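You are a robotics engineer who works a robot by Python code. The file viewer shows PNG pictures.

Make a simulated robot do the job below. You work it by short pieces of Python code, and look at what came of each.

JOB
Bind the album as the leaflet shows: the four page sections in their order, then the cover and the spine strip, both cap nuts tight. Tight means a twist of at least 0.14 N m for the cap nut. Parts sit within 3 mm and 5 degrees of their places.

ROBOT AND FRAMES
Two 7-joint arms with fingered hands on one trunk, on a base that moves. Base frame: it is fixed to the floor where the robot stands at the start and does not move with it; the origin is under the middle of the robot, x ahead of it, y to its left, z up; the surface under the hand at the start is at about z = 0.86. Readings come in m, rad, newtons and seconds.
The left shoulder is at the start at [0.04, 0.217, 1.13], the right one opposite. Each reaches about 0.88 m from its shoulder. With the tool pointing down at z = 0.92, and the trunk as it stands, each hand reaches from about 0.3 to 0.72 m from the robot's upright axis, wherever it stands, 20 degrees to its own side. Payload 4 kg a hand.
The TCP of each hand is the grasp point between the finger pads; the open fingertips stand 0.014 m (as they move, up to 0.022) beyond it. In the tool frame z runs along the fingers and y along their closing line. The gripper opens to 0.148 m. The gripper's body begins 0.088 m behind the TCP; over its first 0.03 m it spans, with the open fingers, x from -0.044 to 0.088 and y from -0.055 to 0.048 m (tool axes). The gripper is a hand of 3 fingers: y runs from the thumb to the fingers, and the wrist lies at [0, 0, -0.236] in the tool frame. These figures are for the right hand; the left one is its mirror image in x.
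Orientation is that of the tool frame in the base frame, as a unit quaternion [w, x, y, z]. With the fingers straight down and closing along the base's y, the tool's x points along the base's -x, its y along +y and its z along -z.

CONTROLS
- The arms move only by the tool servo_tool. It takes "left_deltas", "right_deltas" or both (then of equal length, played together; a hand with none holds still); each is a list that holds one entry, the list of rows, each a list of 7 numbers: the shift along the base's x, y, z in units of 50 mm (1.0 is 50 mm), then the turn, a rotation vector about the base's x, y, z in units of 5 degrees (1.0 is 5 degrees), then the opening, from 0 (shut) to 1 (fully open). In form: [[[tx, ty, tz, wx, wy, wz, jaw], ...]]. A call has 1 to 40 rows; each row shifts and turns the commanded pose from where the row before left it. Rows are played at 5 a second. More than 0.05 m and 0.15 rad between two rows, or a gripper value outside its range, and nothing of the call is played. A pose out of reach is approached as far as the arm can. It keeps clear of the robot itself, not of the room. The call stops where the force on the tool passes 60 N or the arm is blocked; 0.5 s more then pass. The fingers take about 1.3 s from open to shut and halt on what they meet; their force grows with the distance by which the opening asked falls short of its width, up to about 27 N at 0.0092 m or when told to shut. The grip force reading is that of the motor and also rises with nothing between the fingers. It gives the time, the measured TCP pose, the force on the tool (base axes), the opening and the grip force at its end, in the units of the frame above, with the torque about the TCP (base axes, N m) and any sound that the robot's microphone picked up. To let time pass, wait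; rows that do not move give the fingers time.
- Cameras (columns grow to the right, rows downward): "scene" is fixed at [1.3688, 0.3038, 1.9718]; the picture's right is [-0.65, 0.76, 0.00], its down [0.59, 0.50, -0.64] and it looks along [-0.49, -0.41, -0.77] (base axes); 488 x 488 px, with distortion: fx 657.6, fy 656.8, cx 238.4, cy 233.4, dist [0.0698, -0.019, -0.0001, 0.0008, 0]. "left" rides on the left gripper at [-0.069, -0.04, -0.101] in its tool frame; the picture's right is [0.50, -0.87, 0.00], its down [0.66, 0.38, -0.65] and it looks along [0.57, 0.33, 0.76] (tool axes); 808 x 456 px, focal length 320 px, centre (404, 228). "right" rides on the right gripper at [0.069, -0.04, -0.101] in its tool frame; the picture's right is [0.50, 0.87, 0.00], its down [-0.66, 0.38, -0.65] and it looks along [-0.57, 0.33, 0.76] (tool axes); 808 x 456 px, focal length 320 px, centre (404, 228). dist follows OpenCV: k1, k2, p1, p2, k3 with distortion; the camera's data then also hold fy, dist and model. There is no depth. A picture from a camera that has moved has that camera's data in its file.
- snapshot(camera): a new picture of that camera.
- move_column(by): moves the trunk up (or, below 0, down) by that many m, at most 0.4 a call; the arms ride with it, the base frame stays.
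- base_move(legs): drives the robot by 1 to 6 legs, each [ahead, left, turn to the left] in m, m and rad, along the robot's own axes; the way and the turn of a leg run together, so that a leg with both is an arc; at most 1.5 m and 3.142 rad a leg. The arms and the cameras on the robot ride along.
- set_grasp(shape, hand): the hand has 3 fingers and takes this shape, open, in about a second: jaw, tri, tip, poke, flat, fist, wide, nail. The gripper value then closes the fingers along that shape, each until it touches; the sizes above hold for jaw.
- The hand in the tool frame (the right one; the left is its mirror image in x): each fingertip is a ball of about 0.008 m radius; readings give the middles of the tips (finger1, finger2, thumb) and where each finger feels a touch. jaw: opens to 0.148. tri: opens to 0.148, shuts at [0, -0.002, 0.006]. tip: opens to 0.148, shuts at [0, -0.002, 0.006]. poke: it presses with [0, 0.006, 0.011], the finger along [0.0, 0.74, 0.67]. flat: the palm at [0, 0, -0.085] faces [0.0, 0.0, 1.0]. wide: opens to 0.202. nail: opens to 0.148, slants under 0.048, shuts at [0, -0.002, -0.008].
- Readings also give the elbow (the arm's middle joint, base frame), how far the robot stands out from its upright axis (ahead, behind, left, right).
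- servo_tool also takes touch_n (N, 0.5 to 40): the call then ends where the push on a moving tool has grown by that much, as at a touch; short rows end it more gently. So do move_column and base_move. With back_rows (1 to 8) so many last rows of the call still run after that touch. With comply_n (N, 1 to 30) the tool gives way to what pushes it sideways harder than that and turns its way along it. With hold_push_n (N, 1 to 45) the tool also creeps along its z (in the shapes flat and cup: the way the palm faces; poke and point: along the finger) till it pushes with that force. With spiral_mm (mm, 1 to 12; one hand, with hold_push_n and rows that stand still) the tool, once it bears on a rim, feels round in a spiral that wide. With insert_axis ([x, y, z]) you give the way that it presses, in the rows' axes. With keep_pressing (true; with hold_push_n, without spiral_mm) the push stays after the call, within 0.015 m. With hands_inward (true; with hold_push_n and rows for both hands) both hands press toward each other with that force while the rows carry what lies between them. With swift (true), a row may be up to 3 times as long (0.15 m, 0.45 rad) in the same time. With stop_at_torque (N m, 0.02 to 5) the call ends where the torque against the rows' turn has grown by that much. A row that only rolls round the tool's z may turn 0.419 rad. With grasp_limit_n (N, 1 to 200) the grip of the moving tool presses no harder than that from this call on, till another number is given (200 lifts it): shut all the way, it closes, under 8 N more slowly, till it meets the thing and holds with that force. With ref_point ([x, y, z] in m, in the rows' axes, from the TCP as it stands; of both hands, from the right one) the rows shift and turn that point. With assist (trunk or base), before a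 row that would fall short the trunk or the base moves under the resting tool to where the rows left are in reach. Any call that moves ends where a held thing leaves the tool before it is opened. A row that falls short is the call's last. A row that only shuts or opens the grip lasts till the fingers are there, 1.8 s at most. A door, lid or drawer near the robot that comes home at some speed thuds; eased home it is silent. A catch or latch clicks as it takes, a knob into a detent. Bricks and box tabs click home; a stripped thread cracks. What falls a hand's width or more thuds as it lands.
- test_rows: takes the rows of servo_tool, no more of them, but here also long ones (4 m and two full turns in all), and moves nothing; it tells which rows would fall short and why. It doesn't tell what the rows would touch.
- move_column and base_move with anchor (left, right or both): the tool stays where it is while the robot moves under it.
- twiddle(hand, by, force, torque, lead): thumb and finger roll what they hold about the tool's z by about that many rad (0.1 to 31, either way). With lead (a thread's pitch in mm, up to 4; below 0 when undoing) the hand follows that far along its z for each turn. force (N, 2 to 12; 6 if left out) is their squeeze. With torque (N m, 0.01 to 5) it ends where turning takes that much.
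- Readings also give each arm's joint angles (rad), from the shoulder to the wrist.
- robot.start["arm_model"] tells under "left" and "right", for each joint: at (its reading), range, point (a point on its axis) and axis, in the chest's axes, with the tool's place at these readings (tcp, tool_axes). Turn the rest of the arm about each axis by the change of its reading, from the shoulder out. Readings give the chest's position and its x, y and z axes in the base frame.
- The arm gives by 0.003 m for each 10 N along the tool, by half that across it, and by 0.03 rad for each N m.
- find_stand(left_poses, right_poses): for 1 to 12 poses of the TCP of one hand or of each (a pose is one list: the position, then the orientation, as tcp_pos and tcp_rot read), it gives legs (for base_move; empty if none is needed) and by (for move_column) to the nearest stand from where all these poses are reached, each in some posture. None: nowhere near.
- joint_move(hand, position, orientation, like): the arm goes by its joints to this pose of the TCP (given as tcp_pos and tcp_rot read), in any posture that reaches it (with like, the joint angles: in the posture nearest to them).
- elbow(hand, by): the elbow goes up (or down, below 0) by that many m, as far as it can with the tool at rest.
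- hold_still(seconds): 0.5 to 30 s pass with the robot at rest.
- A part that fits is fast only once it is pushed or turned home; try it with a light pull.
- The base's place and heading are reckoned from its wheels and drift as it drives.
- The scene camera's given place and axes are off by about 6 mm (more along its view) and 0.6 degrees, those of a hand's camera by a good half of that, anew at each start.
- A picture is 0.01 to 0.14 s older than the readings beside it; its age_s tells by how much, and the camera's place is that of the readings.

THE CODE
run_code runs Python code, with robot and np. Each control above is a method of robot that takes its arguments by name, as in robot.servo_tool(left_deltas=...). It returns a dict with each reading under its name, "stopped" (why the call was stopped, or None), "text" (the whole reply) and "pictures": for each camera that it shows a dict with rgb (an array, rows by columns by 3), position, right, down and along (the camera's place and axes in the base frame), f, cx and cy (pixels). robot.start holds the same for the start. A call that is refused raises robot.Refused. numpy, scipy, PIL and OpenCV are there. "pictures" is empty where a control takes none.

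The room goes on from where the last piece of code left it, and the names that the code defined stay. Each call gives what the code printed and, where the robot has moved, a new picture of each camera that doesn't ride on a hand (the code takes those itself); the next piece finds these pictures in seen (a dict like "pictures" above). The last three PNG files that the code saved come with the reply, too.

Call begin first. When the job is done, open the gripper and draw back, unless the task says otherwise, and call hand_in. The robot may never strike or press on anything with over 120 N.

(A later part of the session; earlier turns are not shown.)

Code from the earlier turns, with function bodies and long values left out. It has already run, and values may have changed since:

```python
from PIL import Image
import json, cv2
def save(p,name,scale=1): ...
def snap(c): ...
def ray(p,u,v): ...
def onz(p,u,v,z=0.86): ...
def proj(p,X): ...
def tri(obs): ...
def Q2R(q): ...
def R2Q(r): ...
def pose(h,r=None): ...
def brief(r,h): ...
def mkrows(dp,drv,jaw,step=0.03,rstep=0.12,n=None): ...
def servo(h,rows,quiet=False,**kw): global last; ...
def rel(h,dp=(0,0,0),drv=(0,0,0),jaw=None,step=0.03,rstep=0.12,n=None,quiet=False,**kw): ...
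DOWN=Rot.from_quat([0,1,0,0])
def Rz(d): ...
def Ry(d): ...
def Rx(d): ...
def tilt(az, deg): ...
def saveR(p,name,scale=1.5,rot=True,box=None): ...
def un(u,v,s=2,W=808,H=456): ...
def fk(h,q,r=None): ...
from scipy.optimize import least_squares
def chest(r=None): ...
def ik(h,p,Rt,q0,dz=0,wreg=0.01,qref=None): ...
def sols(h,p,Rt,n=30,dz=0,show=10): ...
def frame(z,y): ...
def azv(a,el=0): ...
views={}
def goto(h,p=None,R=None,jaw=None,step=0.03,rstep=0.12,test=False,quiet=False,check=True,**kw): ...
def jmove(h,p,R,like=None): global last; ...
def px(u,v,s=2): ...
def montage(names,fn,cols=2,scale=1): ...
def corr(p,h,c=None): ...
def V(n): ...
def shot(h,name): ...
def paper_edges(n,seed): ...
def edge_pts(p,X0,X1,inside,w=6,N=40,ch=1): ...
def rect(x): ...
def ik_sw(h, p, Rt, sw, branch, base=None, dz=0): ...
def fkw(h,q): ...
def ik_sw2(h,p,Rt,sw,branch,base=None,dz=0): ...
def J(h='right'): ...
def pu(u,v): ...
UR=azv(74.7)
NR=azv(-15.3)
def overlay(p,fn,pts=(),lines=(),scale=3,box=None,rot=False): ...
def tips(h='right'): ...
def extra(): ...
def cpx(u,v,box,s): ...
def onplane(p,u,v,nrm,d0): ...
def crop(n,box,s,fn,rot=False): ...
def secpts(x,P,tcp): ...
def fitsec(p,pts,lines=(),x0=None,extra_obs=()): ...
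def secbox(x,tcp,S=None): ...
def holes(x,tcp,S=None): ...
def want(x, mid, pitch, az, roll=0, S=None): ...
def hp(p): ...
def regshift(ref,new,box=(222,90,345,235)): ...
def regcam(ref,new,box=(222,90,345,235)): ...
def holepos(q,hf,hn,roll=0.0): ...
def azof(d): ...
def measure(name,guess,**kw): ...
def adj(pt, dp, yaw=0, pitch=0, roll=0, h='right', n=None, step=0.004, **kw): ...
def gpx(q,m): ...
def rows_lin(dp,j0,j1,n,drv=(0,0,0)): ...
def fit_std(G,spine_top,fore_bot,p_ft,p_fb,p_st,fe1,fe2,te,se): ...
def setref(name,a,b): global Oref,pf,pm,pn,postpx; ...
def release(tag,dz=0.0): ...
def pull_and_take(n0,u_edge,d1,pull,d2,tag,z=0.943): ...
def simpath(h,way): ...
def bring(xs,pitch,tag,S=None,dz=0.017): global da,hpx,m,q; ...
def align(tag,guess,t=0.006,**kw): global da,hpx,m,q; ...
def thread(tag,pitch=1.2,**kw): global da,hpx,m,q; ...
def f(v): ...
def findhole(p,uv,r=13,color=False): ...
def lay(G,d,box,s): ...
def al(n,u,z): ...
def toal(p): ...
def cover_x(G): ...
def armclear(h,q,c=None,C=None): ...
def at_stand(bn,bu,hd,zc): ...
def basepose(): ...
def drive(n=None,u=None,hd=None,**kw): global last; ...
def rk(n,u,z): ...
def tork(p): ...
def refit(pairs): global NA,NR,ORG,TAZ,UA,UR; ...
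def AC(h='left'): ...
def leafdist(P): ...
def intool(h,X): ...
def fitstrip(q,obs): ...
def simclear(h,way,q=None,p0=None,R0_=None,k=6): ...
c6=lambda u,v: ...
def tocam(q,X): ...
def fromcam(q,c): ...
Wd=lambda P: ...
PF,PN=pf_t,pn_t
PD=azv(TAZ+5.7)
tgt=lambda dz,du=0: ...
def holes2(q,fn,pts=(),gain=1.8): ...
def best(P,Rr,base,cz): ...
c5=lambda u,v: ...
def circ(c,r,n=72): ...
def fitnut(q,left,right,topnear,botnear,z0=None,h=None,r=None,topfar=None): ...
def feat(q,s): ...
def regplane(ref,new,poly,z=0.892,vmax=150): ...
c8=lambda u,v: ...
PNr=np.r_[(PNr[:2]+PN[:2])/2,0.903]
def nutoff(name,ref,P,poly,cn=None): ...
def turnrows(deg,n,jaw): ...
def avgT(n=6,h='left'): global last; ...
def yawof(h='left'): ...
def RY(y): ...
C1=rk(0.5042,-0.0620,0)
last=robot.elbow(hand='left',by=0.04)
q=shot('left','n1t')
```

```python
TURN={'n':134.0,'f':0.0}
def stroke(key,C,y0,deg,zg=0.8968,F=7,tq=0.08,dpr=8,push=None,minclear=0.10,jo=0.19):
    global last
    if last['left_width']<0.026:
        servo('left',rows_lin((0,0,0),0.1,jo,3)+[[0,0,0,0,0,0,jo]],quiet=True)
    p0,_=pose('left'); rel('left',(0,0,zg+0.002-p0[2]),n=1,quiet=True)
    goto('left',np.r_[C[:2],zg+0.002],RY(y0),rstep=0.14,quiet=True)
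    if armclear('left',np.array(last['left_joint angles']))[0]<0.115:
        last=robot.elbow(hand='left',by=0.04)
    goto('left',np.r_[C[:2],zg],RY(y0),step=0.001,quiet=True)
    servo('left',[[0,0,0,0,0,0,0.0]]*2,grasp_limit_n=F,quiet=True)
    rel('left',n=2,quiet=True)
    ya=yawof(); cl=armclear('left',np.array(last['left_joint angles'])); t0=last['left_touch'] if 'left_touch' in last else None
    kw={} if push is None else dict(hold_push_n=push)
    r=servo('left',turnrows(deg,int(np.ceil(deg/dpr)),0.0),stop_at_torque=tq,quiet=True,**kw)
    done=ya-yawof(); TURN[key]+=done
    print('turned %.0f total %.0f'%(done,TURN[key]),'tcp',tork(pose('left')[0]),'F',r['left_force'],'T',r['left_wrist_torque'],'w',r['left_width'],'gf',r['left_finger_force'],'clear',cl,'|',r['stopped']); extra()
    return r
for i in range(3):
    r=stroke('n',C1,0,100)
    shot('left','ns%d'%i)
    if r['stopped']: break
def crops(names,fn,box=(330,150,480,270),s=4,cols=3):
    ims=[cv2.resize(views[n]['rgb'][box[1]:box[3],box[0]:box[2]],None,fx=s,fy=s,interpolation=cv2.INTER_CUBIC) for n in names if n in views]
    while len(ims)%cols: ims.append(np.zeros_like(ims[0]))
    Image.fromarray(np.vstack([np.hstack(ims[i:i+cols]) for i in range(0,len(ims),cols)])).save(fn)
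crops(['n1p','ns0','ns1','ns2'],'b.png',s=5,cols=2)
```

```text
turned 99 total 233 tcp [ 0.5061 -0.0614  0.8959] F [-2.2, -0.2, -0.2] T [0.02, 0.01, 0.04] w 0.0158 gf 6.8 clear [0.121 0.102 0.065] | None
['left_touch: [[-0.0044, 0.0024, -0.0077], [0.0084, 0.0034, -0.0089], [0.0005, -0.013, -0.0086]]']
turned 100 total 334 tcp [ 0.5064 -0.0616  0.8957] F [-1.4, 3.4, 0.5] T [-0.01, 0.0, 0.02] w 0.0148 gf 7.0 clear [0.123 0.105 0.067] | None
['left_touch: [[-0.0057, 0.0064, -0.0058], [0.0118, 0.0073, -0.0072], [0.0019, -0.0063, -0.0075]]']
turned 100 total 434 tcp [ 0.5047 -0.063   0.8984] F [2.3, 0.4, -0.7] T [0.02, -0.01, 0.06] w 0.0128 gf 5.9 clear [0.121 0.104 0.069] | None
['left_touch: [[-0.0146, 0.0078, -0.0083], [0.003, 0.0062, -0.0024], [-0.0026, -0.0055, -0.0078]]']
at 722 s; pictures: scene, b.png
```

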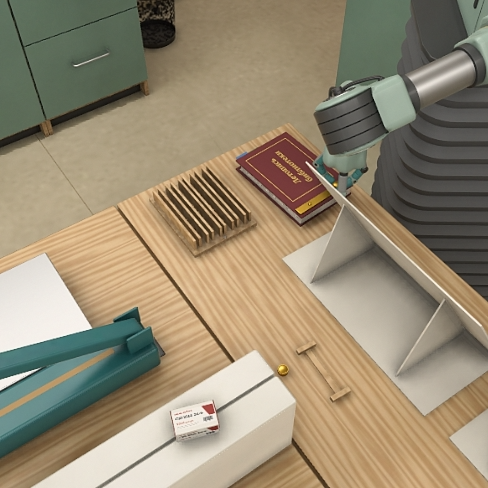

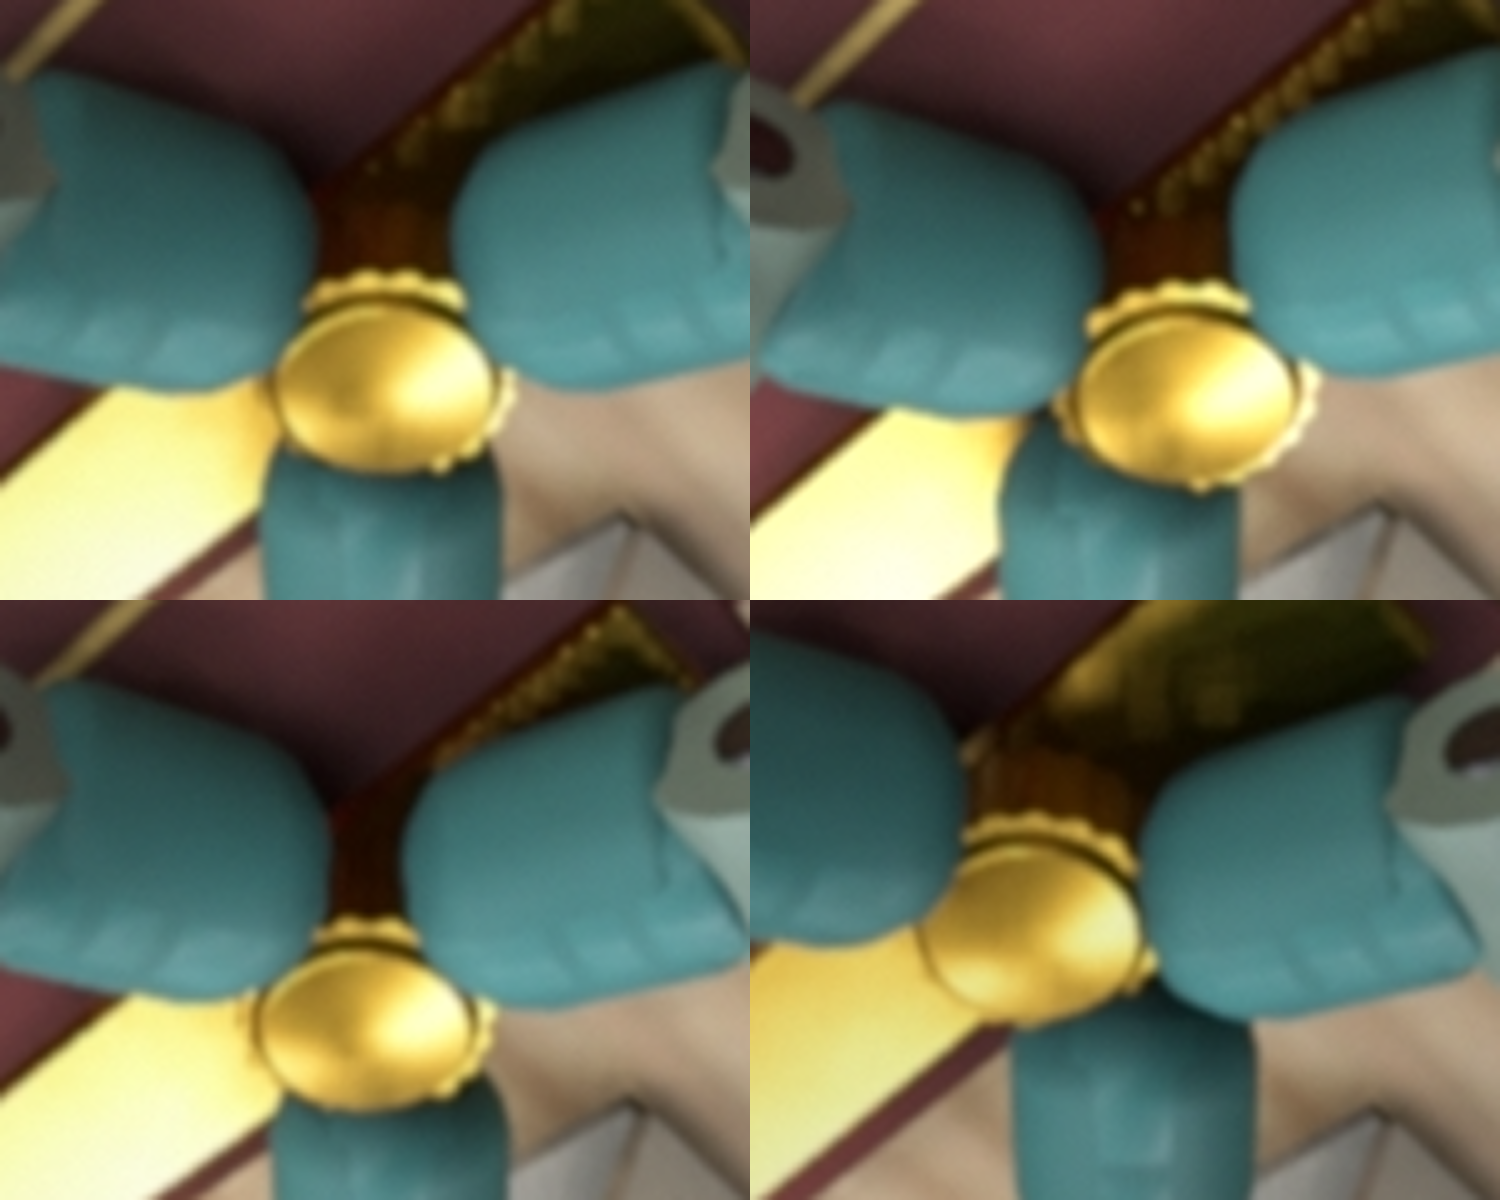

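```python
servo('left',rows_lin((0,0,0),0.08,0.24,5)+[[0,0,0,0,0,0,0.24]]); extra()
rel('left',(0,0,0.018),step=0.005)
goto('left',np.r_[C1[:2],0.915],RY(-25),rstep=0.14); AC()
q=shot('left','n1u'); overlay(q,'b.png',pts=[PNr,PF],scale=2)
```

```text
left t 725.2 pos [0.4759, -0.2156, 0.8983] q [-0.001, 0.856, 0.516, -0.005] F [1.0, 0.6, 1.1] T [-0.02, -0.01, 0.04] w 0.0341 gf 0.1 stop None
['left_mean force: [0.34, -0.36, -0.04]', 'right_mean force: [0.15, -0.05, -0.13]']
left t 726.3 pos [0.4752, -0.2161, 0.9157] q [-0.001, 0.856, 0.517, -0.005] F [0.5, 0.3, -0.2] T [-0.01, -0.02, 0.02] w 0.0341 gf 0.1 stop None
left t 728.9 pos [0.4777, -0.2159, 0.9148] q [0.002, 0.369, 0.929, 0.005] F [-0.2, 0.4, -0.1] T [0.0, 0.04, -0.05] w 0.0341 gf 0.1 stop None
clear [0.117 0.107 0.072] tcp [ 0.506  -0.0622  0.9148] [1.288, 0.684, -1.96, 2.258, -2.578, 1.553, -0.159] elbow [0.6576 0.1528 1.2435]
at 729 s; pictures: scene, b.png
```

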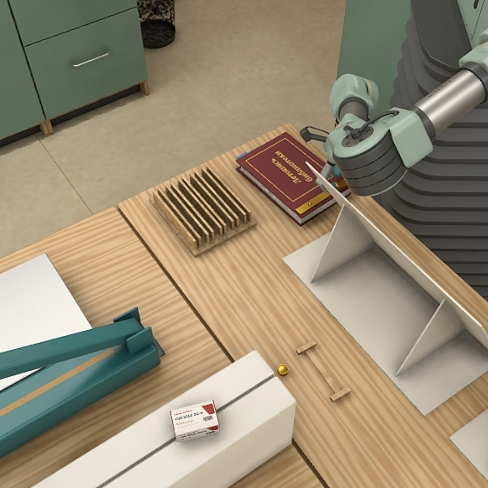

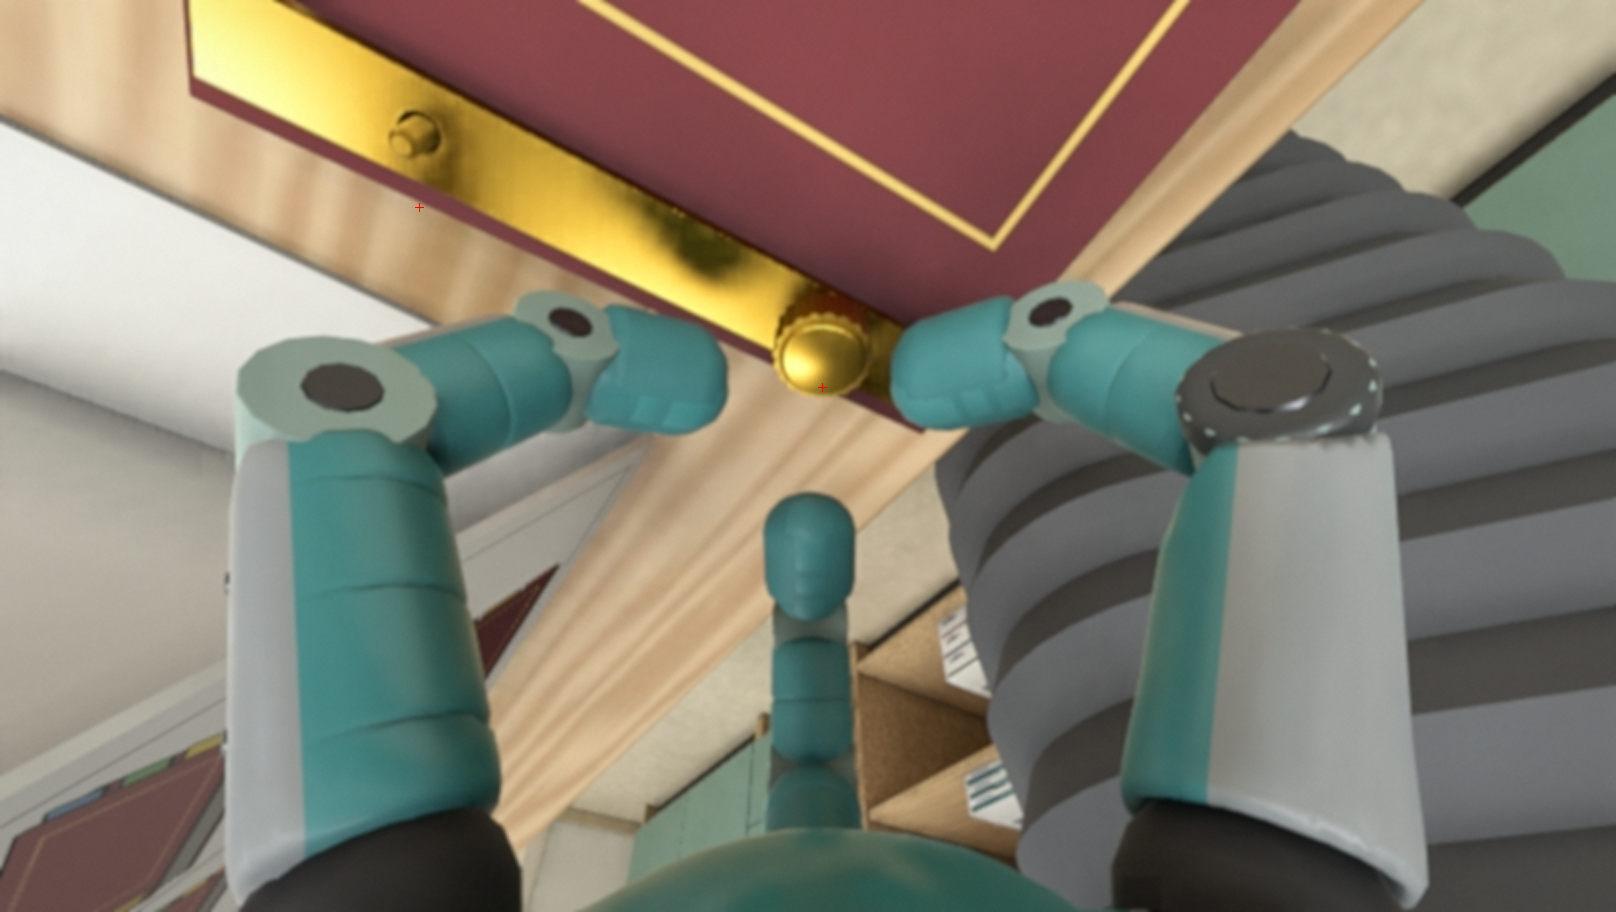

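```python
PF=onz(q,*px(404,142),0.903); PNn=onz(q,*px(822,355),0.9062); print(tork(PF),tork(PNn),azof(PF-np.r_[PNn[:2],0.903])-TAZ,np.linalg.norm((PF-PNn)[:2]))
print(tork(pose('right')[0]),yawof('right'))
# right hand: camera on the outer side, looking toward the posts
def RH(az,t,spin=0): 
    # fingers lean toward az by t; camera sits opposite to az (+spin)
    return tilt(TAZ+az,t)*Rz(TAZ+az+180-210+spin)*DOWN
Rh=RH(95,25,-25); cam=Rh.apply([0.069,-0.04,-0.101]); print('cam offset',cam@NR,cam@UR,cam[2])
HP=rk(0.555,-0.225,0.905)
simpath('right',[(rk(0.45,-0.40,1.1),Rh),(HP+[0,0,0.06]-UR*0.03,Rh),(HP,Rh)])
goto('right',rk(0.45,-0.42,1.12),Rh,test=True)
```

```text
[ 0.589 -0.063  0.903] [ 0.5107 -0.0698  0.9062] 4.944330454179543 0.07852542949081164
[ 0.358  -0.4481  1.2261] -35.218213546385016
cam offset -0.024016106064213026 -0.11076396996433115 0.060963674489430325
[ 1.73  0.84 -1.62  1.89 -1.81  1.76  1.42] err 0.000 [-0.04 -0.58  1.38]
[ 1.57  0.68 -1.64  1.6  -1.66  1.7   0.61] err 0.000 [ 0.02 -0.58  1.33]
[ 1.43  0.48 -1.64  1.52 -1.72  1.55  0.77] err 0.000 [ 0.09 -0.57  1.29]
[ 1.31  0.23 -1.65  1.3  -1.77  1.44  0.83] err 0.000 [ 0.17 -0.53  1.24]
[ 1.25  0.2  -1.66  1.27 -1.79  1.4   0.84] err 0.000 [ 0.18 -0.52  1.22]
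[ 1.2   0.16 -1.68  1.22 -1.81  1.35  0.85] err 0.000 [ 0.19 -0.51  1.2 ]
every row is in reach
right fingertips at the last pose, as now bent (base frame): [[0.233, -0.524, 1.111], [0.363, -0.478, 1.145], [0.346, -0.606, 1.085]]
at 729 s; pictures: scene
```

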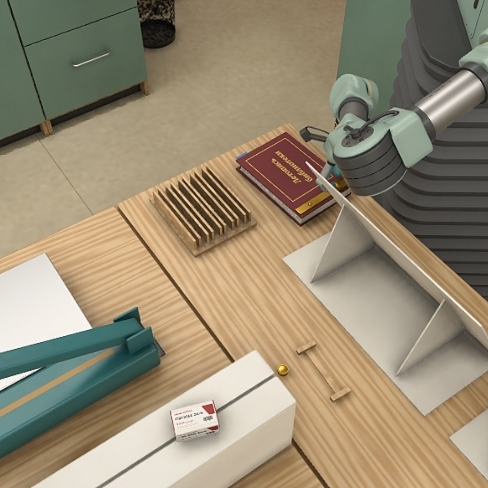

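```python
goto('right',rk(0.45,-0.42,1.12),Rh,jaw=0.0,grasp_limit_n=10)
goto('right',HP+[0,0,0.05]-UR*0.025,Rh,step=0.02); print(last['right_fingertips'])
q=shot('right','r1'); overlay(q,'b.png',pts=[PNn,PF,np.r_[HP[:2],0.892]],scale=2)
```

```text
right t 731.9 pos [0.3157, -0.5395, 1.1211] q [0.089, -0.189, 0.957, 0.2] F [0.2, -0.2, -0.2] T [-0.05, 0.04, 0.01] w 0.0768 gf 0.1 stop None
right t 735.8 pos [0.4636, -0.41, 0.9526] q [0.09, -0.184, 0.959, 0.196] F [-0.4, 0.0, -0.4] T [-0.03, -0.03, -0.02] w 0.0 gf 9.5 stop None
[[0.0057, 0.0045, 0.0055], [-0.0065, 0.0033, 0.0059], [-0.0003, -0.0059, 0.0059]]
at 736 s; pictures: scene, b.png
```

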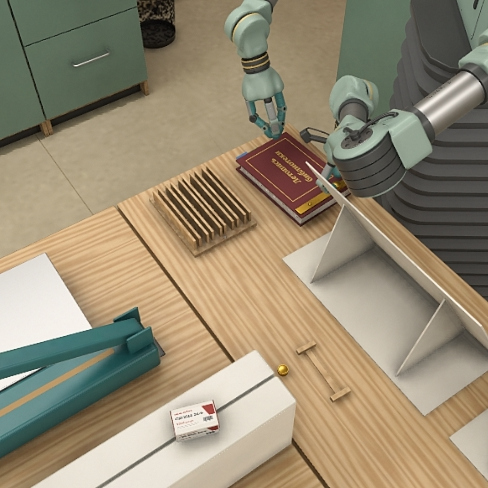

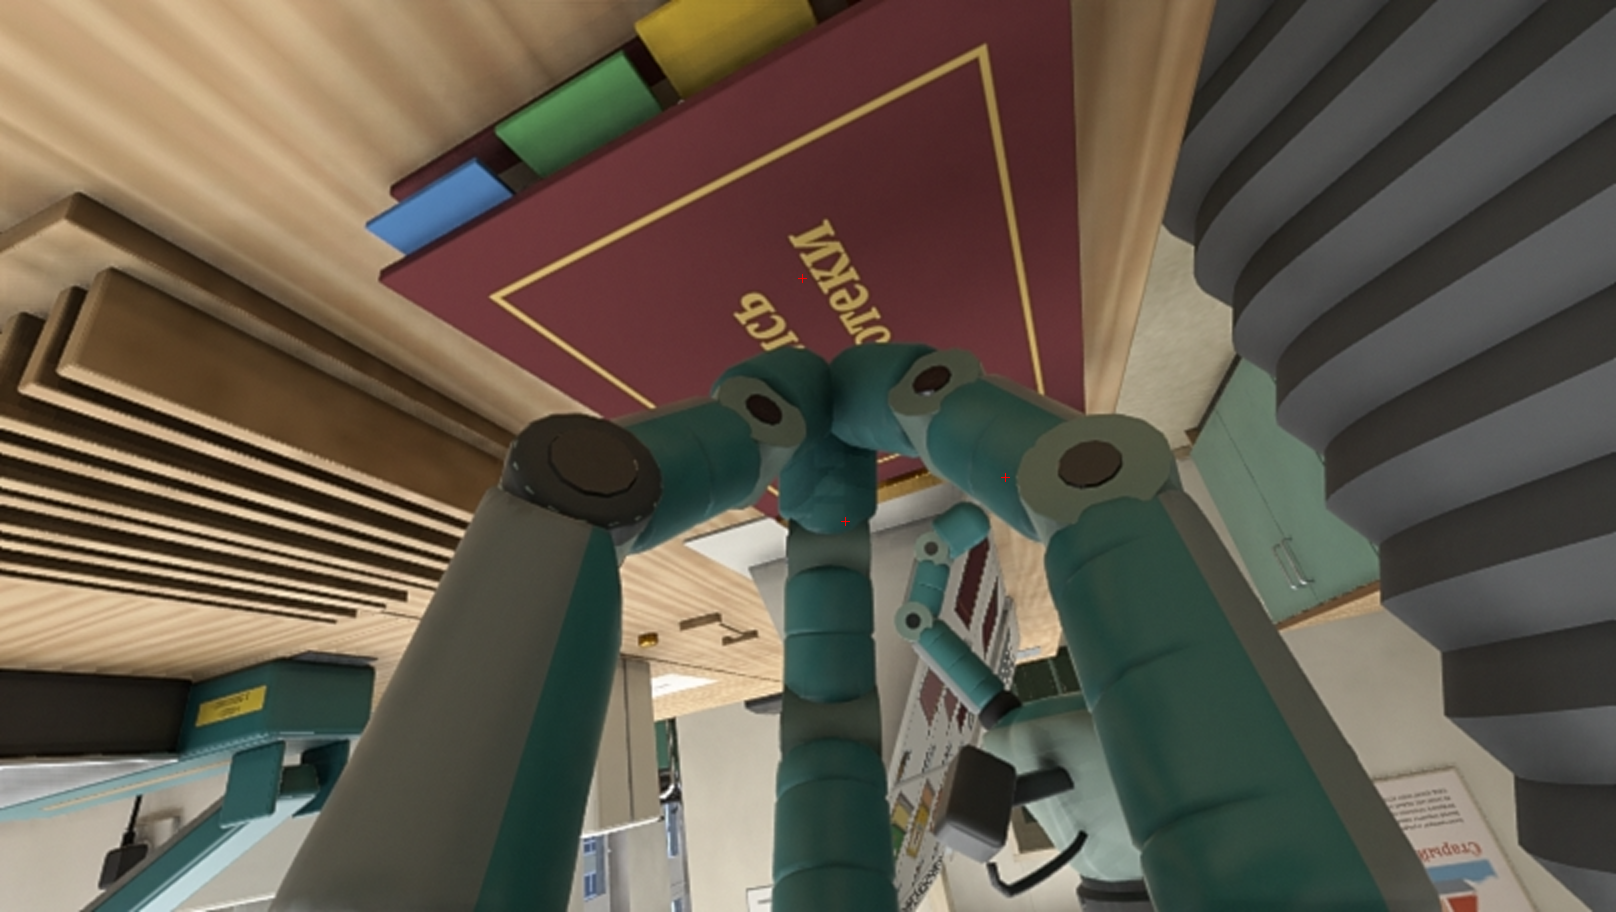

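```python
Rh=RH(95,25,-16)
goto('right',HP+[0,0,0.012]-UR*0.005,Rh,step=0.01)
rel('right',(0,0,-0.02),step=0.002,touch_n=4); extra()
r=servo('right',[[0,0,0,0,0,0,0.0]]*10,hold_push_n=12,keep_pressing=True,insert_axis=[0,0,-1]); extra(); print(tork(pose('right')[0]),last['right_fingertips'])
q=shot('right','r2'); overlay(q,'b.png',scale=2,rot=True); overlay(q,'a.png',scale=8,box=(350,270,530,370),rot=True)
```

```text
right t 737.2 pos [0.4735, -0.3911, 0.9151] q [0.1, -0.261, 0.941, 0.19] F [0.9, -0.2, -0.4] T [-0.02, -0.02, 0.03] w 0.0 gf 9.8 stop None
right t 739.2 pos [0.4745, -0.3893, 0.9099] q [0.1, -0.261, 0.941, 0.19] F [0.1, -0.5, 0.0] T [-0.01, -0.02, -0.01] w 0.0 gf 10.1 stop stopped in row 8 (right hand): the force on the tool changed by as much as was asked; the commanded pose now lies on the row's line, as far along as the tool got
["stopped in row 8 (right hand): the force on the tool changed by as much as was asked; the commanded pose now lies on the row's line, as far along as the tool got"]
right t 741.5 pos [0.4738, -0.39, 0.9074] q [0.102, -0.259, 0.942, 0.189] F [-0.9, -1.1, 12.1] T [0.02, 0.07, 0.02] w 0.0 gf 10.2 stop None
['left_mean force: [0.05, 0.04, 0.07]', 'right_mean force: [-0.58, -0.97, 10.1]', 'right_touch: [-, -, [0.003, -0.001, 0.0091]]']
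[ 0.5562 -0.229   0.9074] [[0.0056, 0.0052, 0.0061], [-0.0058, 0.0052, 0.0051], [0.0005, -0.0037, 0.0056]]
at 741 s; pictures: scene, b.png, a.png
```

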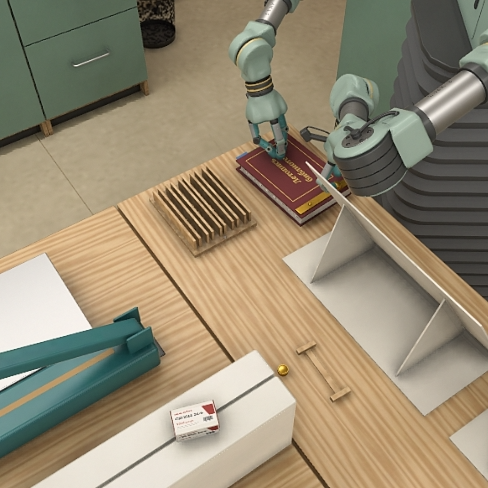

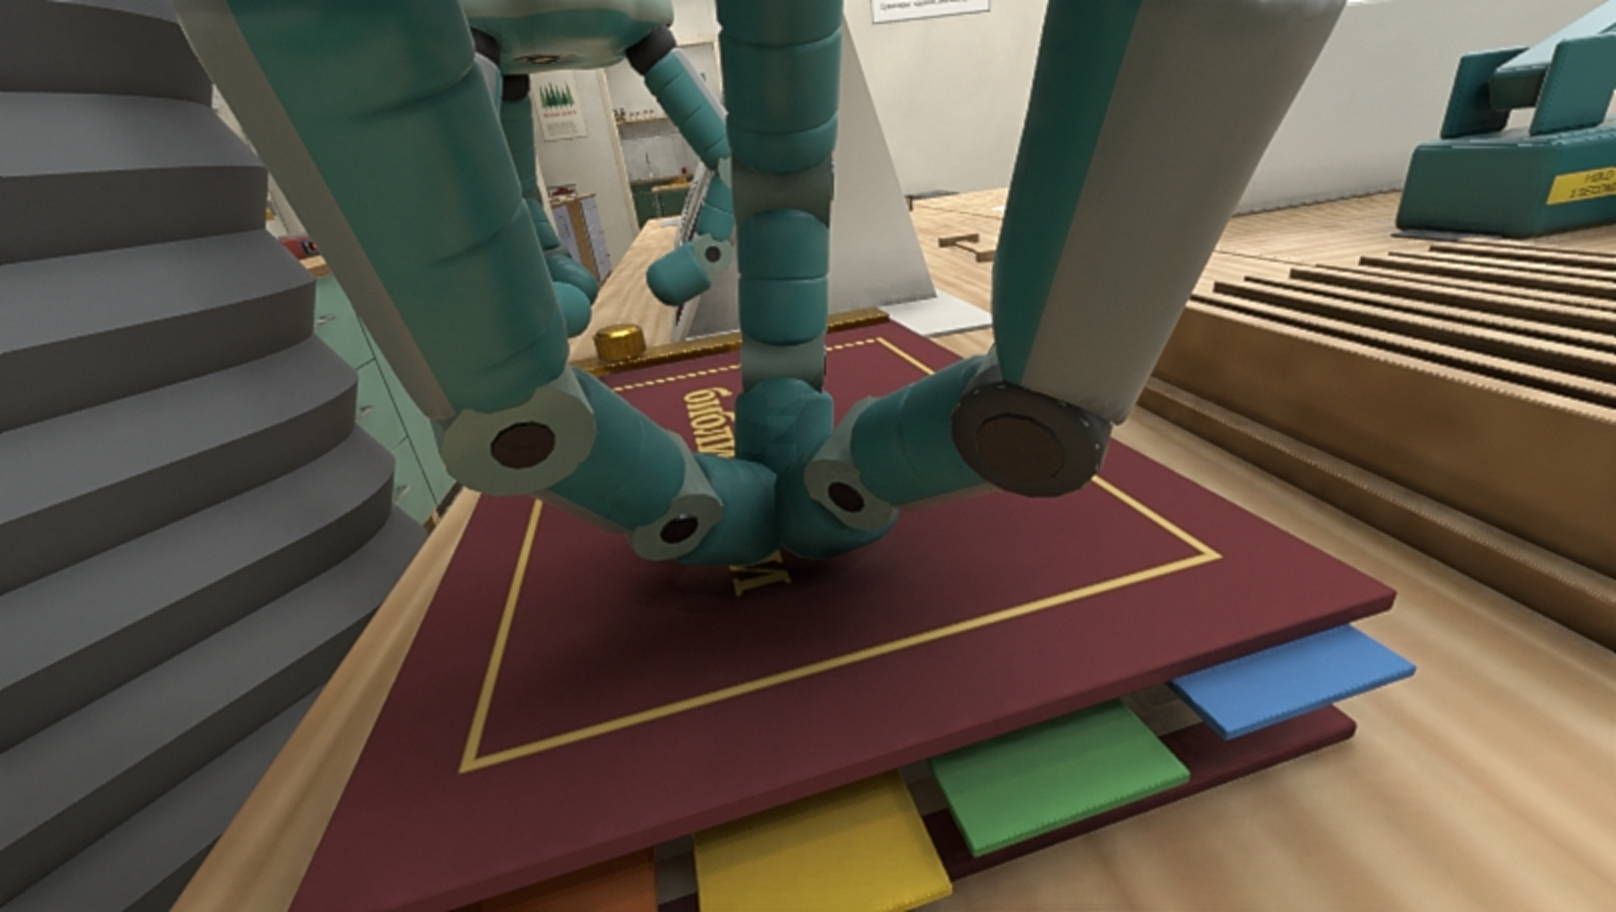

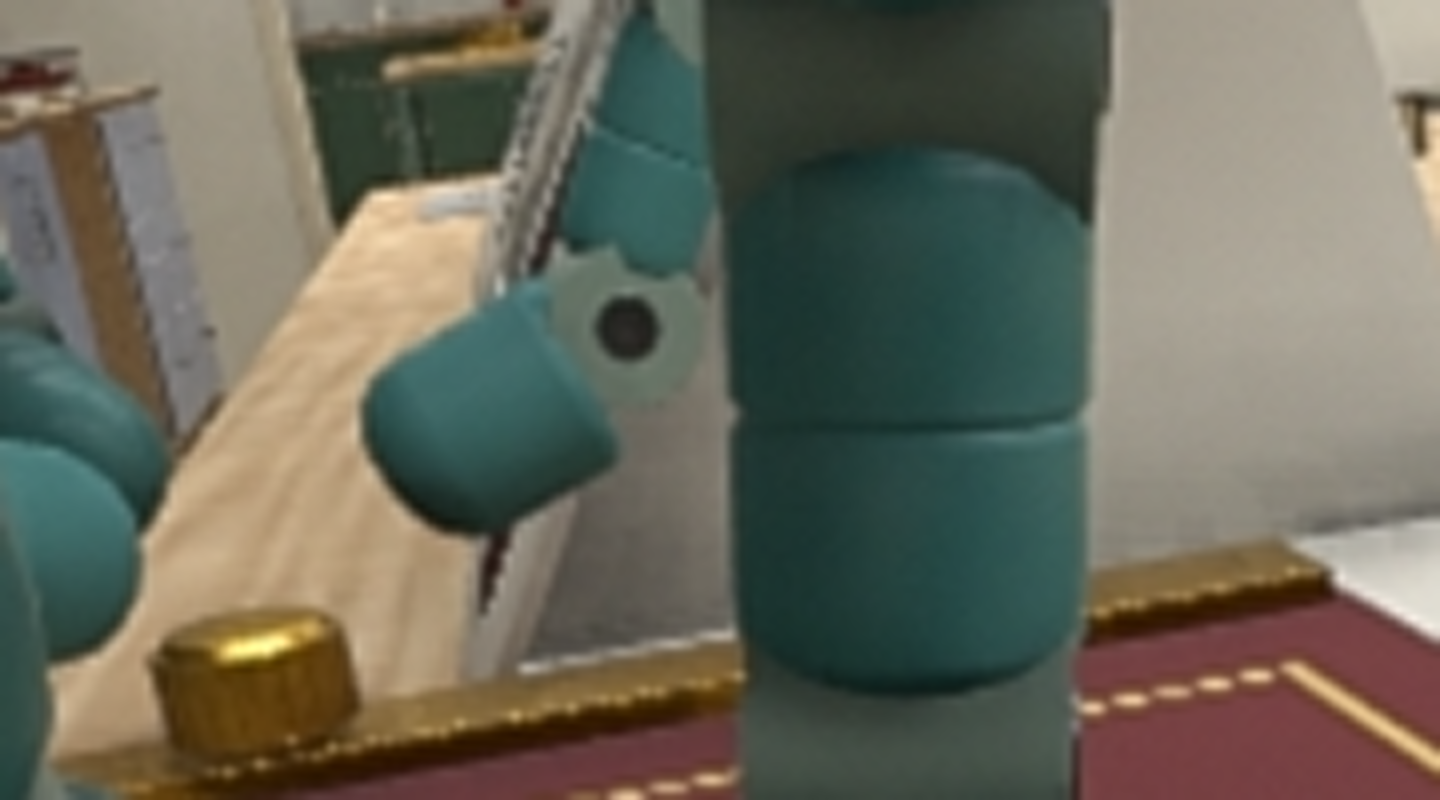

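```python
def nutcentre():
    t=last.get('left_touch')
    P=np.array([x for x in t if not isinstance(x,str) and x is not None],float) if t is not None else []
    if len(P)<3: return None
    tp=np.array(last['left_fingertips'])
    s=least_squares(lambda c:np.r_[np.linalg.norm(P[:,:2]-c,axis=1)-0.0097,np.linalg.norm(tp[:,:2]-c,axis=1)-0.0154],[0,0],x_scale=0.001)
    return np.r_[s.x,0]
def stroke(key,y0,deg,zg=0.8968,F=7,tq=0.08,dpr=8,jo=0.19,turn=True,minc=0.118):
    global last
    C=CN[key]
    if last['left_width']<0.026:
        servo('left',rows_lin((0,0,0),0.1,jo,3)+[[0,0,0,0,0,0,jo]],quiet=True)
    p0,_=pose('left')
    if p0[2]<zg+0.001: rel('left',(0,0,zg+0.002-p0[2]),n=1,quiet=True)
    goto('left',np.r_[C[:2],zg+0.002],RY(y0),rstep=0.14,step=0.006,quiet=True)
    if armclear('left',np.array(last['left_joint angles']))[0]<minc:
        last=robot.elbow(hand='left',by=0.04)
    goto('left',np.r_[C[:2],zg],RY(y0),step=0.001,quiet=True)
    servo('left',[[0,0,0,0,0,0,0.0]]*2,grasp_limit_n=F,quiet=True)
    rel('left',n=2,quiet=True)
    c=nutcentre(); tp,Rr=pose('left')
    off=Rr.apply(c)*[1,1,0] if c is not None else np.zeros(3)
    CN[key]=0.5*CN[key]+0.5*np.r_[(tp+off)[:2],0]
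    ya=yawof(); cl=armclear('left',np.array(last['left_joint angles']))
    print('grip: off mm',np.round([off@NR*1e3,off@UR*1e3],1),'z',tp[2],'F',last['left_mean force'],last.get('left_touch'))
    if not turn: return last
    r=servo('left',turnrows(deg,int(np.ceil(deg/dpr)),0.0),stop_at_torque=tq,quiet=True,ref_point=[float(x) for x in off])
    done=ya-yawof(); TURN[key]+=done
    print('  turned %.0f total %.0f'%(done,TURN[key]),'tcp',tork(pose('left')[0]),'F',r['left_force'],'T',r['left_wrist_torque'],'w',r['left_width'],'gf',r['left_finger_force'],'clear',cl,'RF',r['right_force'],'|',r['stopped']); extra()
    return r
CN={'n':rk(0.5102,-0.0698,0)}
rel('left',jaw=0.21,n=1,quiet=True)
goto('left',np.r_[CN['n'][:2],0.912],RY(-5),rstep=0.14)
print(robot.test_rows(left_deltas=[[[0,0,-0.3,0,0,0,0.2]]+turnrows(100,10,0.2)])['text'])
r=stroke('n',-5,95); shot('left','ns0'); shot('right','nr0')
crops(['ns0'],'b.png',s=6,cols=1); overlay(V('nr0'),'a.png',scale=8,box=(430,260,560,350),rot=True)
```

```text
left t 745.0 pos [0.4788, -0.2239, 0.9104] q [0.0, 0.2, 0.98, 0.001] F [1.2, 0.0, -0.8] T [0.01, 0.04, 0.02] w 0.0303 gf 0.1 stop None
every row is in reach
left fingertips at the last pose, as now bent (base frame): [[0.478, -0.247, 0.902], [0.5, -0.214, 0.902], [0.458, -0.211, 0.902]]
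grip: off mm [-2.3  0.7] z 0.8966 F [0.06, 0.14, -0.06] [[-0.0058, 0.0033, -0.0084], [0.0107, 0.0058, -0.0076], [0.0013, -0.009, -0.0091]]
  turned 95 total 528 tcp [ 0.5066 -0.071   0.8965] F [0.3, 1.8, 0.2] T [0.0, -0.02, 0.03] w 0.0159 gf 6.7 clear [0.125 0.104 0.073] RF [0.3, -1.2, 10.1] | None
['left_touch: [[-0.0054, 0.0041, -0.0078], [0.0099, 0.0056, -0.0088], [0.0, -0.0093, -0.0088]]', 'right_touch: [-, -, [0.0018, -0.0011, 0.0084]]']
at 752 s; pictures: scene, b.png, a.png
```

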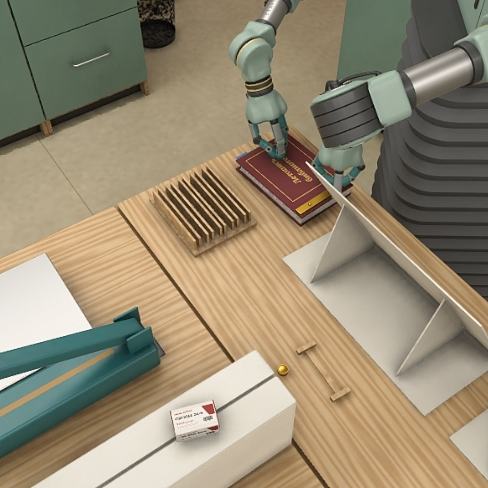

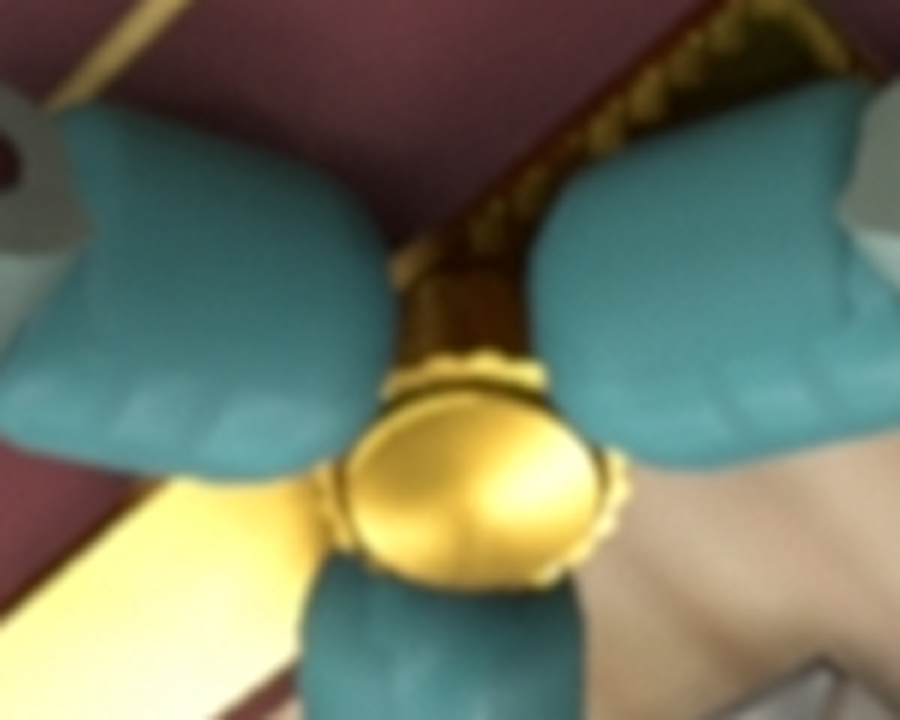

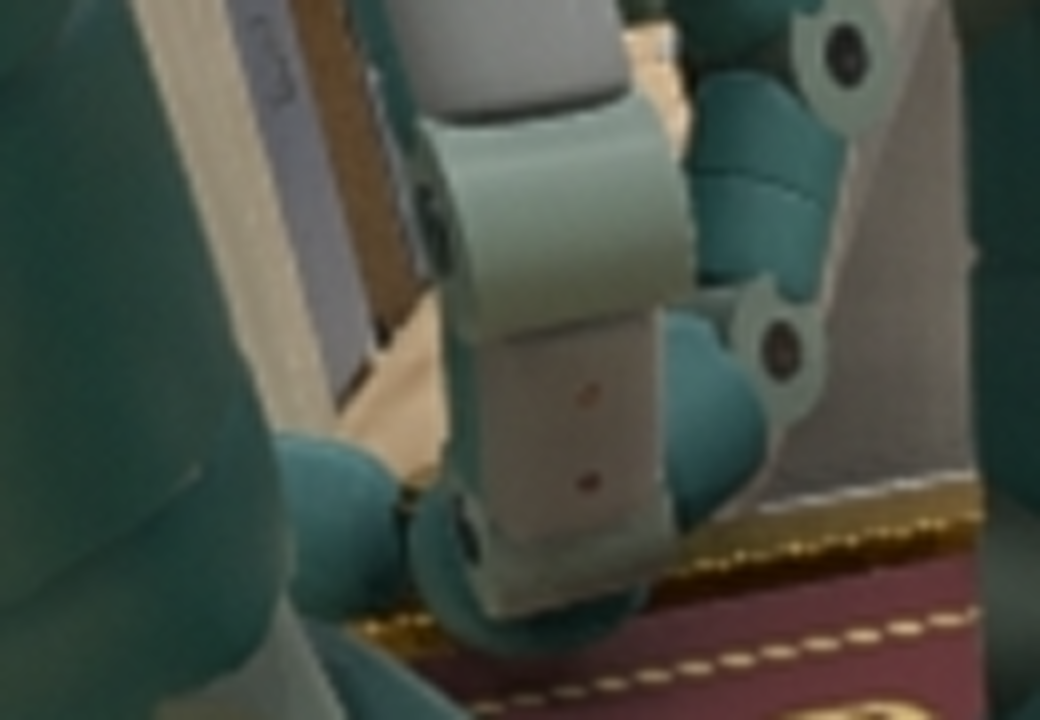

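```python
for i in range(4):
    r=stroke('n',-5,95)
    if r['stopped']: break
def look(key,name,y=-55,z=0.915):
    if last['left_width']<0.026: servo('left',rows_lin((0,0,0),0.1,0.2,3)+[[0,0,0,0,0,0,0.2]],quiet=True)
    rel('left',(0,0,z-pose('left')[0][2]),step=0.006,quiet=True)
    goto('left',np.r_[CN[key][:2],z],RY(y),rstep=0.14,quiet=True); shot('right',name+'r'); shot('left',name+'l')
look('n','k1')
def side(names,fn,box=(468,272,528,302),s=16):
    ims=[cv2.resize(views[n]['rgb'][box[1]:box[3],box[0]:box[2]][::-1,::-1],None,fx=s,fy=s,interpolation=cv2.INTER_CUBIC) for n in names]
    Image.fromarray(np.vstack(ims)).save(fn)
side(['r2','k1r'],'a.png',box=(468,268,528,302)); overlay(V('k1l'),'b.png',scale=8,box=(330,130,480,250))
```

```text
grip: off mm [-1.3 -0.7] z 0.8955 F [0.12, 0.04, -0.19] [[-0.0066, 0.005, -0.0077], [0.0088, 0.0054, -0.0081], [0.0001, -0.0102, -0.0084]]
  turned 95 total 623 tcp [ 0.5079 -0.0715  0.8954] F [-0.5, 3.1, 0.0] T [-0.03, 0.0, 0.01] w 0.0152 gf 7.9 clear [0.128 0.106 0.072] RF [0.4, -0.9, 12.3] | None
['left_touch: [[-0.0074, 0.0035, -0.0094], [0.0091, 0.005, -0.0085], [-0.0002, -0.0097, -0.0088]]', 'right_touch: [-, -, [0.002, -0.0008, 0.0094]]']
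grip: off mm [1.1 0.5] z 0.8955 F [0.25, 0.28, -0.49] [[-0.0098, 0.0064, -0.0081], [0.0081, 0.0041, -0.0089], [-0.0003, -0.0094, -0.0088]]
  turned 95 total 718 tcp [ 0.5074 -0.0681  0.8957] F [-1.1, -1.6, -0.1] T [0.07, -0.01, 0.02] w 0.0163 gf 6.6 clear [0.128 0.106 0.074] RF [0.7, -0.6, 11.1] | None
['left_touch: [[-0.0097, 0.0048, -0.0091], [0.0069, 0.0037, -0.009], [0.0003, -0.0103, -0.0074]]']
grip: off mm [-0.4 -0.3] z 0.8979 F [0.11, 0.41, -0.25] [[-0.0078, 0.0046, -0.0089], [0.0084, 0.0049, -0.0094], [-0.0002, -0.0096, -0.0088]]
  turned 95 total 813 tcp [ 0.5073 -0.0705  0.8977] F [1.3, 0.5, 0.6] T [0.0, -0.01, -0.03] w 0.0162 gf 7.2 clear [0.125 0.105 0.071] RF [-0.7, -0.3, 10.8] | None
['left_touch: [[-0.0081, 0.0039, -0.0048], [0.0071, 0.0061, -0.0032], [0.0016, -0.0104, -0.0041]]', 'right_touch: [-, [-0.0083, -0.0065, 0.0079], -]']
grip: off mm [-1.3 -2.1] z 0.8966 F [-0.37, 1.41, -0.03] [[-0.0056, 0.0038, -0.0093], [0.0078, 0.0043, -0.0089], [0.0002, -0.0118, -0.0087]]
  turned 95 total 908 tcp [ 0.5099 -0.0723  0.8984] F [0.4, 0.3, 0.7] T [0.0, 0.03, 0.03] w 0.0147 gf 6.6 clear [0.125 0.105 0.07 ] RF [1.0, 1.5, 12.9] | None
['left_touch: [[-0.0086, 0.0013, -0.001], [0.0095, 0.0051, -0.0013], [0.0032, -0.0119, -0.0024]]', 'right_touch: [-, [-0.007, -0.0041, 0.008], -]']
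at 808 s; pictures: scene, a.png, b.png
```

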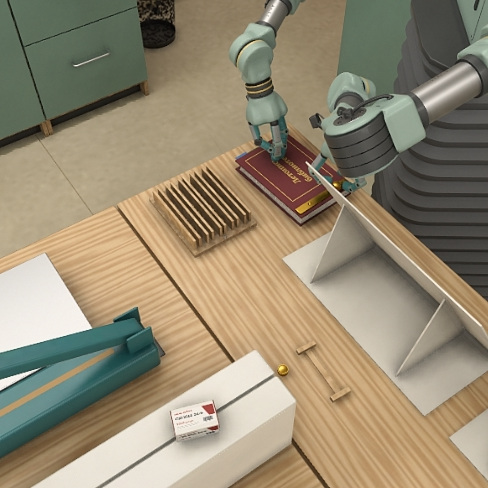

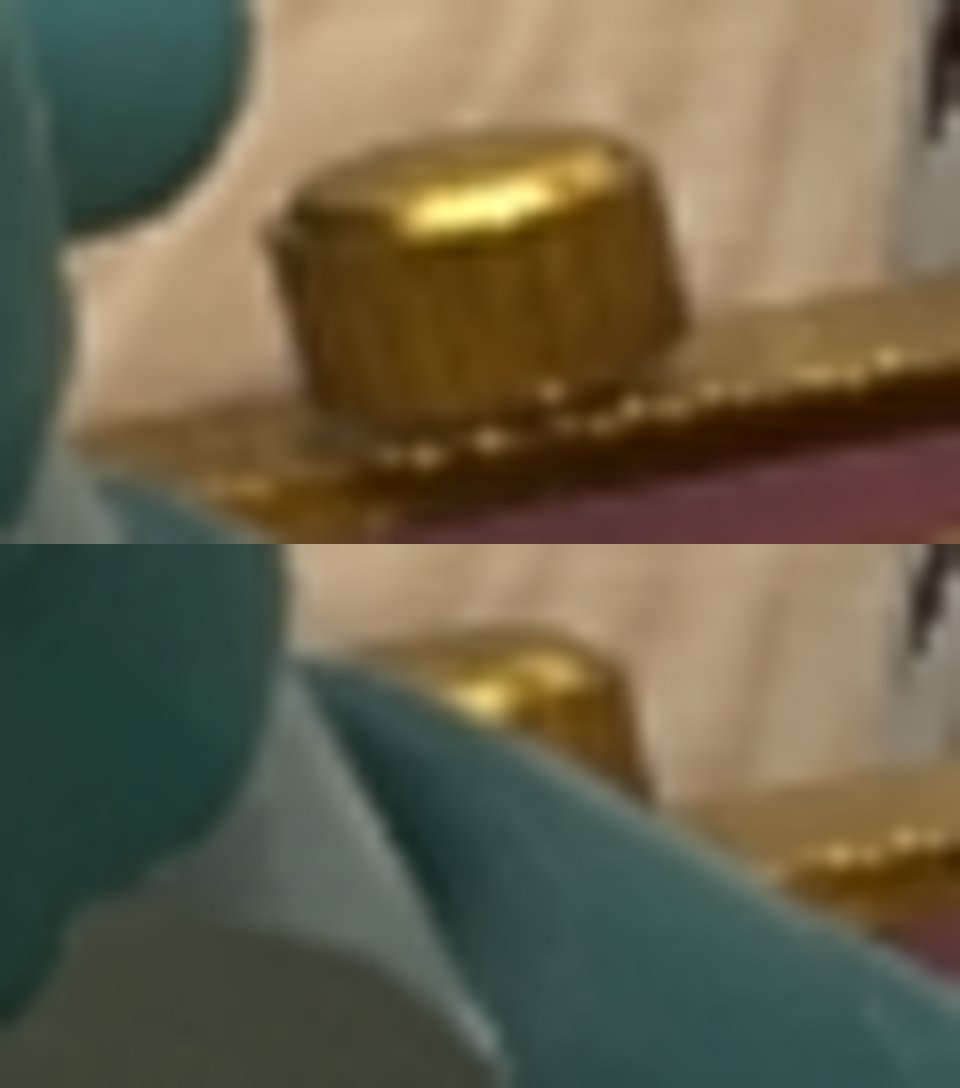

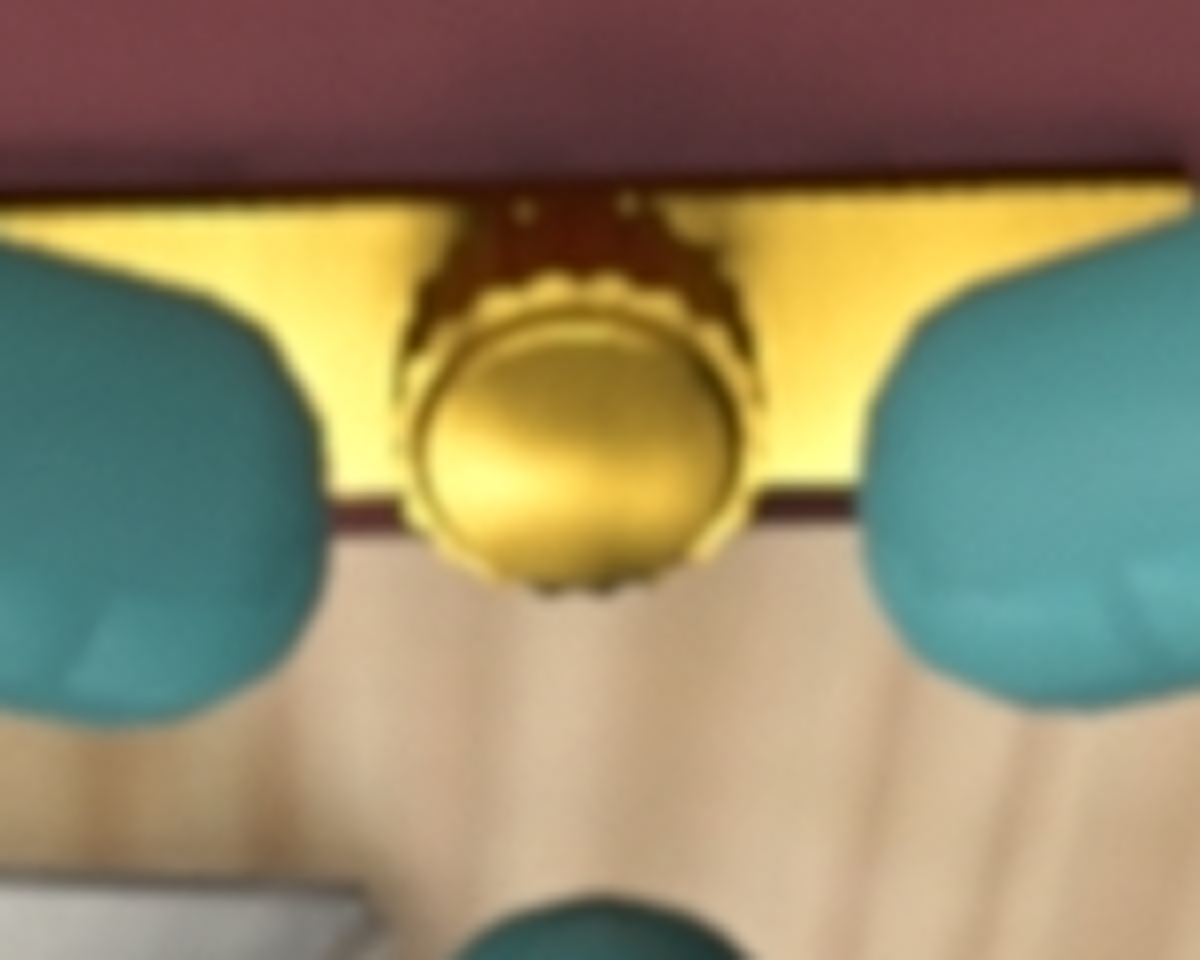

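```python
print(last['text'])
overlay(V('k1r'),'a.png',scale=2,rot=True); overlay(V('k1l'),'b.png',pts=[PF,np.r_[CN['n'][:2],0.905]],scale=2)
```

```text
time_s: 807.6
left_tcp_pos: [0.4769, -0.2204, 0.9176]
left_tcp_rot: [-0.002, 0.594, 0.804, -0.003]
left_force: [0.1, -0.3, -0.4]
left_wrist_torque: [-0.03, -0.03, 0.01]
left_width: 0.0291
left_finger_force: 0.0
left_shape: nail
left_fingertips: [[-0.0198, 0.0123, -0.008], [0.0201, 0.0112, -0.0079], [0.0005, -0.0224, -0.0083]]
left_joint angles: [1.405, 0.637, -2.086, 2.246, -2.492, 1.414, -0.578]
left_elbow: [0.6905, -0.0805, 1.2674]
right_tcp_pos: [0.4757, -0.388, 0.9027]
right_tcp_rot: [0.106, -0.261, 0.941, 0.189]
right_force: [1.6, 0.6, 12.5]
right_still pressing with: 12
right_wrist_torque: [0.05, -0.12, 0.01]
right_width: 0.0
right_finger_force: 10.3
right_shape: jaw
right_fingertips: [[-0.0094, 0.0059, -0.0001], [-0.0077, -0.0058, 0.0036], [0.0005, 0.0022, 0.0031]]
right_touch: [-, [-0.0069, -0.0047, 0.0076], -]
right_joint angles: [1.208, 0.168, -1.681, 1.234, -1.81, 1.346, 0.698]
right_elbow: [0.1816, -0.5087, 1.2049]
left joints allow a turn about the tool's z of: [2.793, -4.189]
trunk travel left (down, up): [-0.504, 0.002]
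robot x, y, heading: [0.1529, -0.0547, -0.924]
stands out: [0.577, 0.276, 0.49, 0.316]
chest position: [0.1577, -0.057, 1.3334]
chest axes: [[0.6003, -0.7998, -0.0034], [0.7998, 0.6003, -0.001], [0.0028, -0.0021, 1.0]]
at 808 s; pictures: a.png, b.png
```

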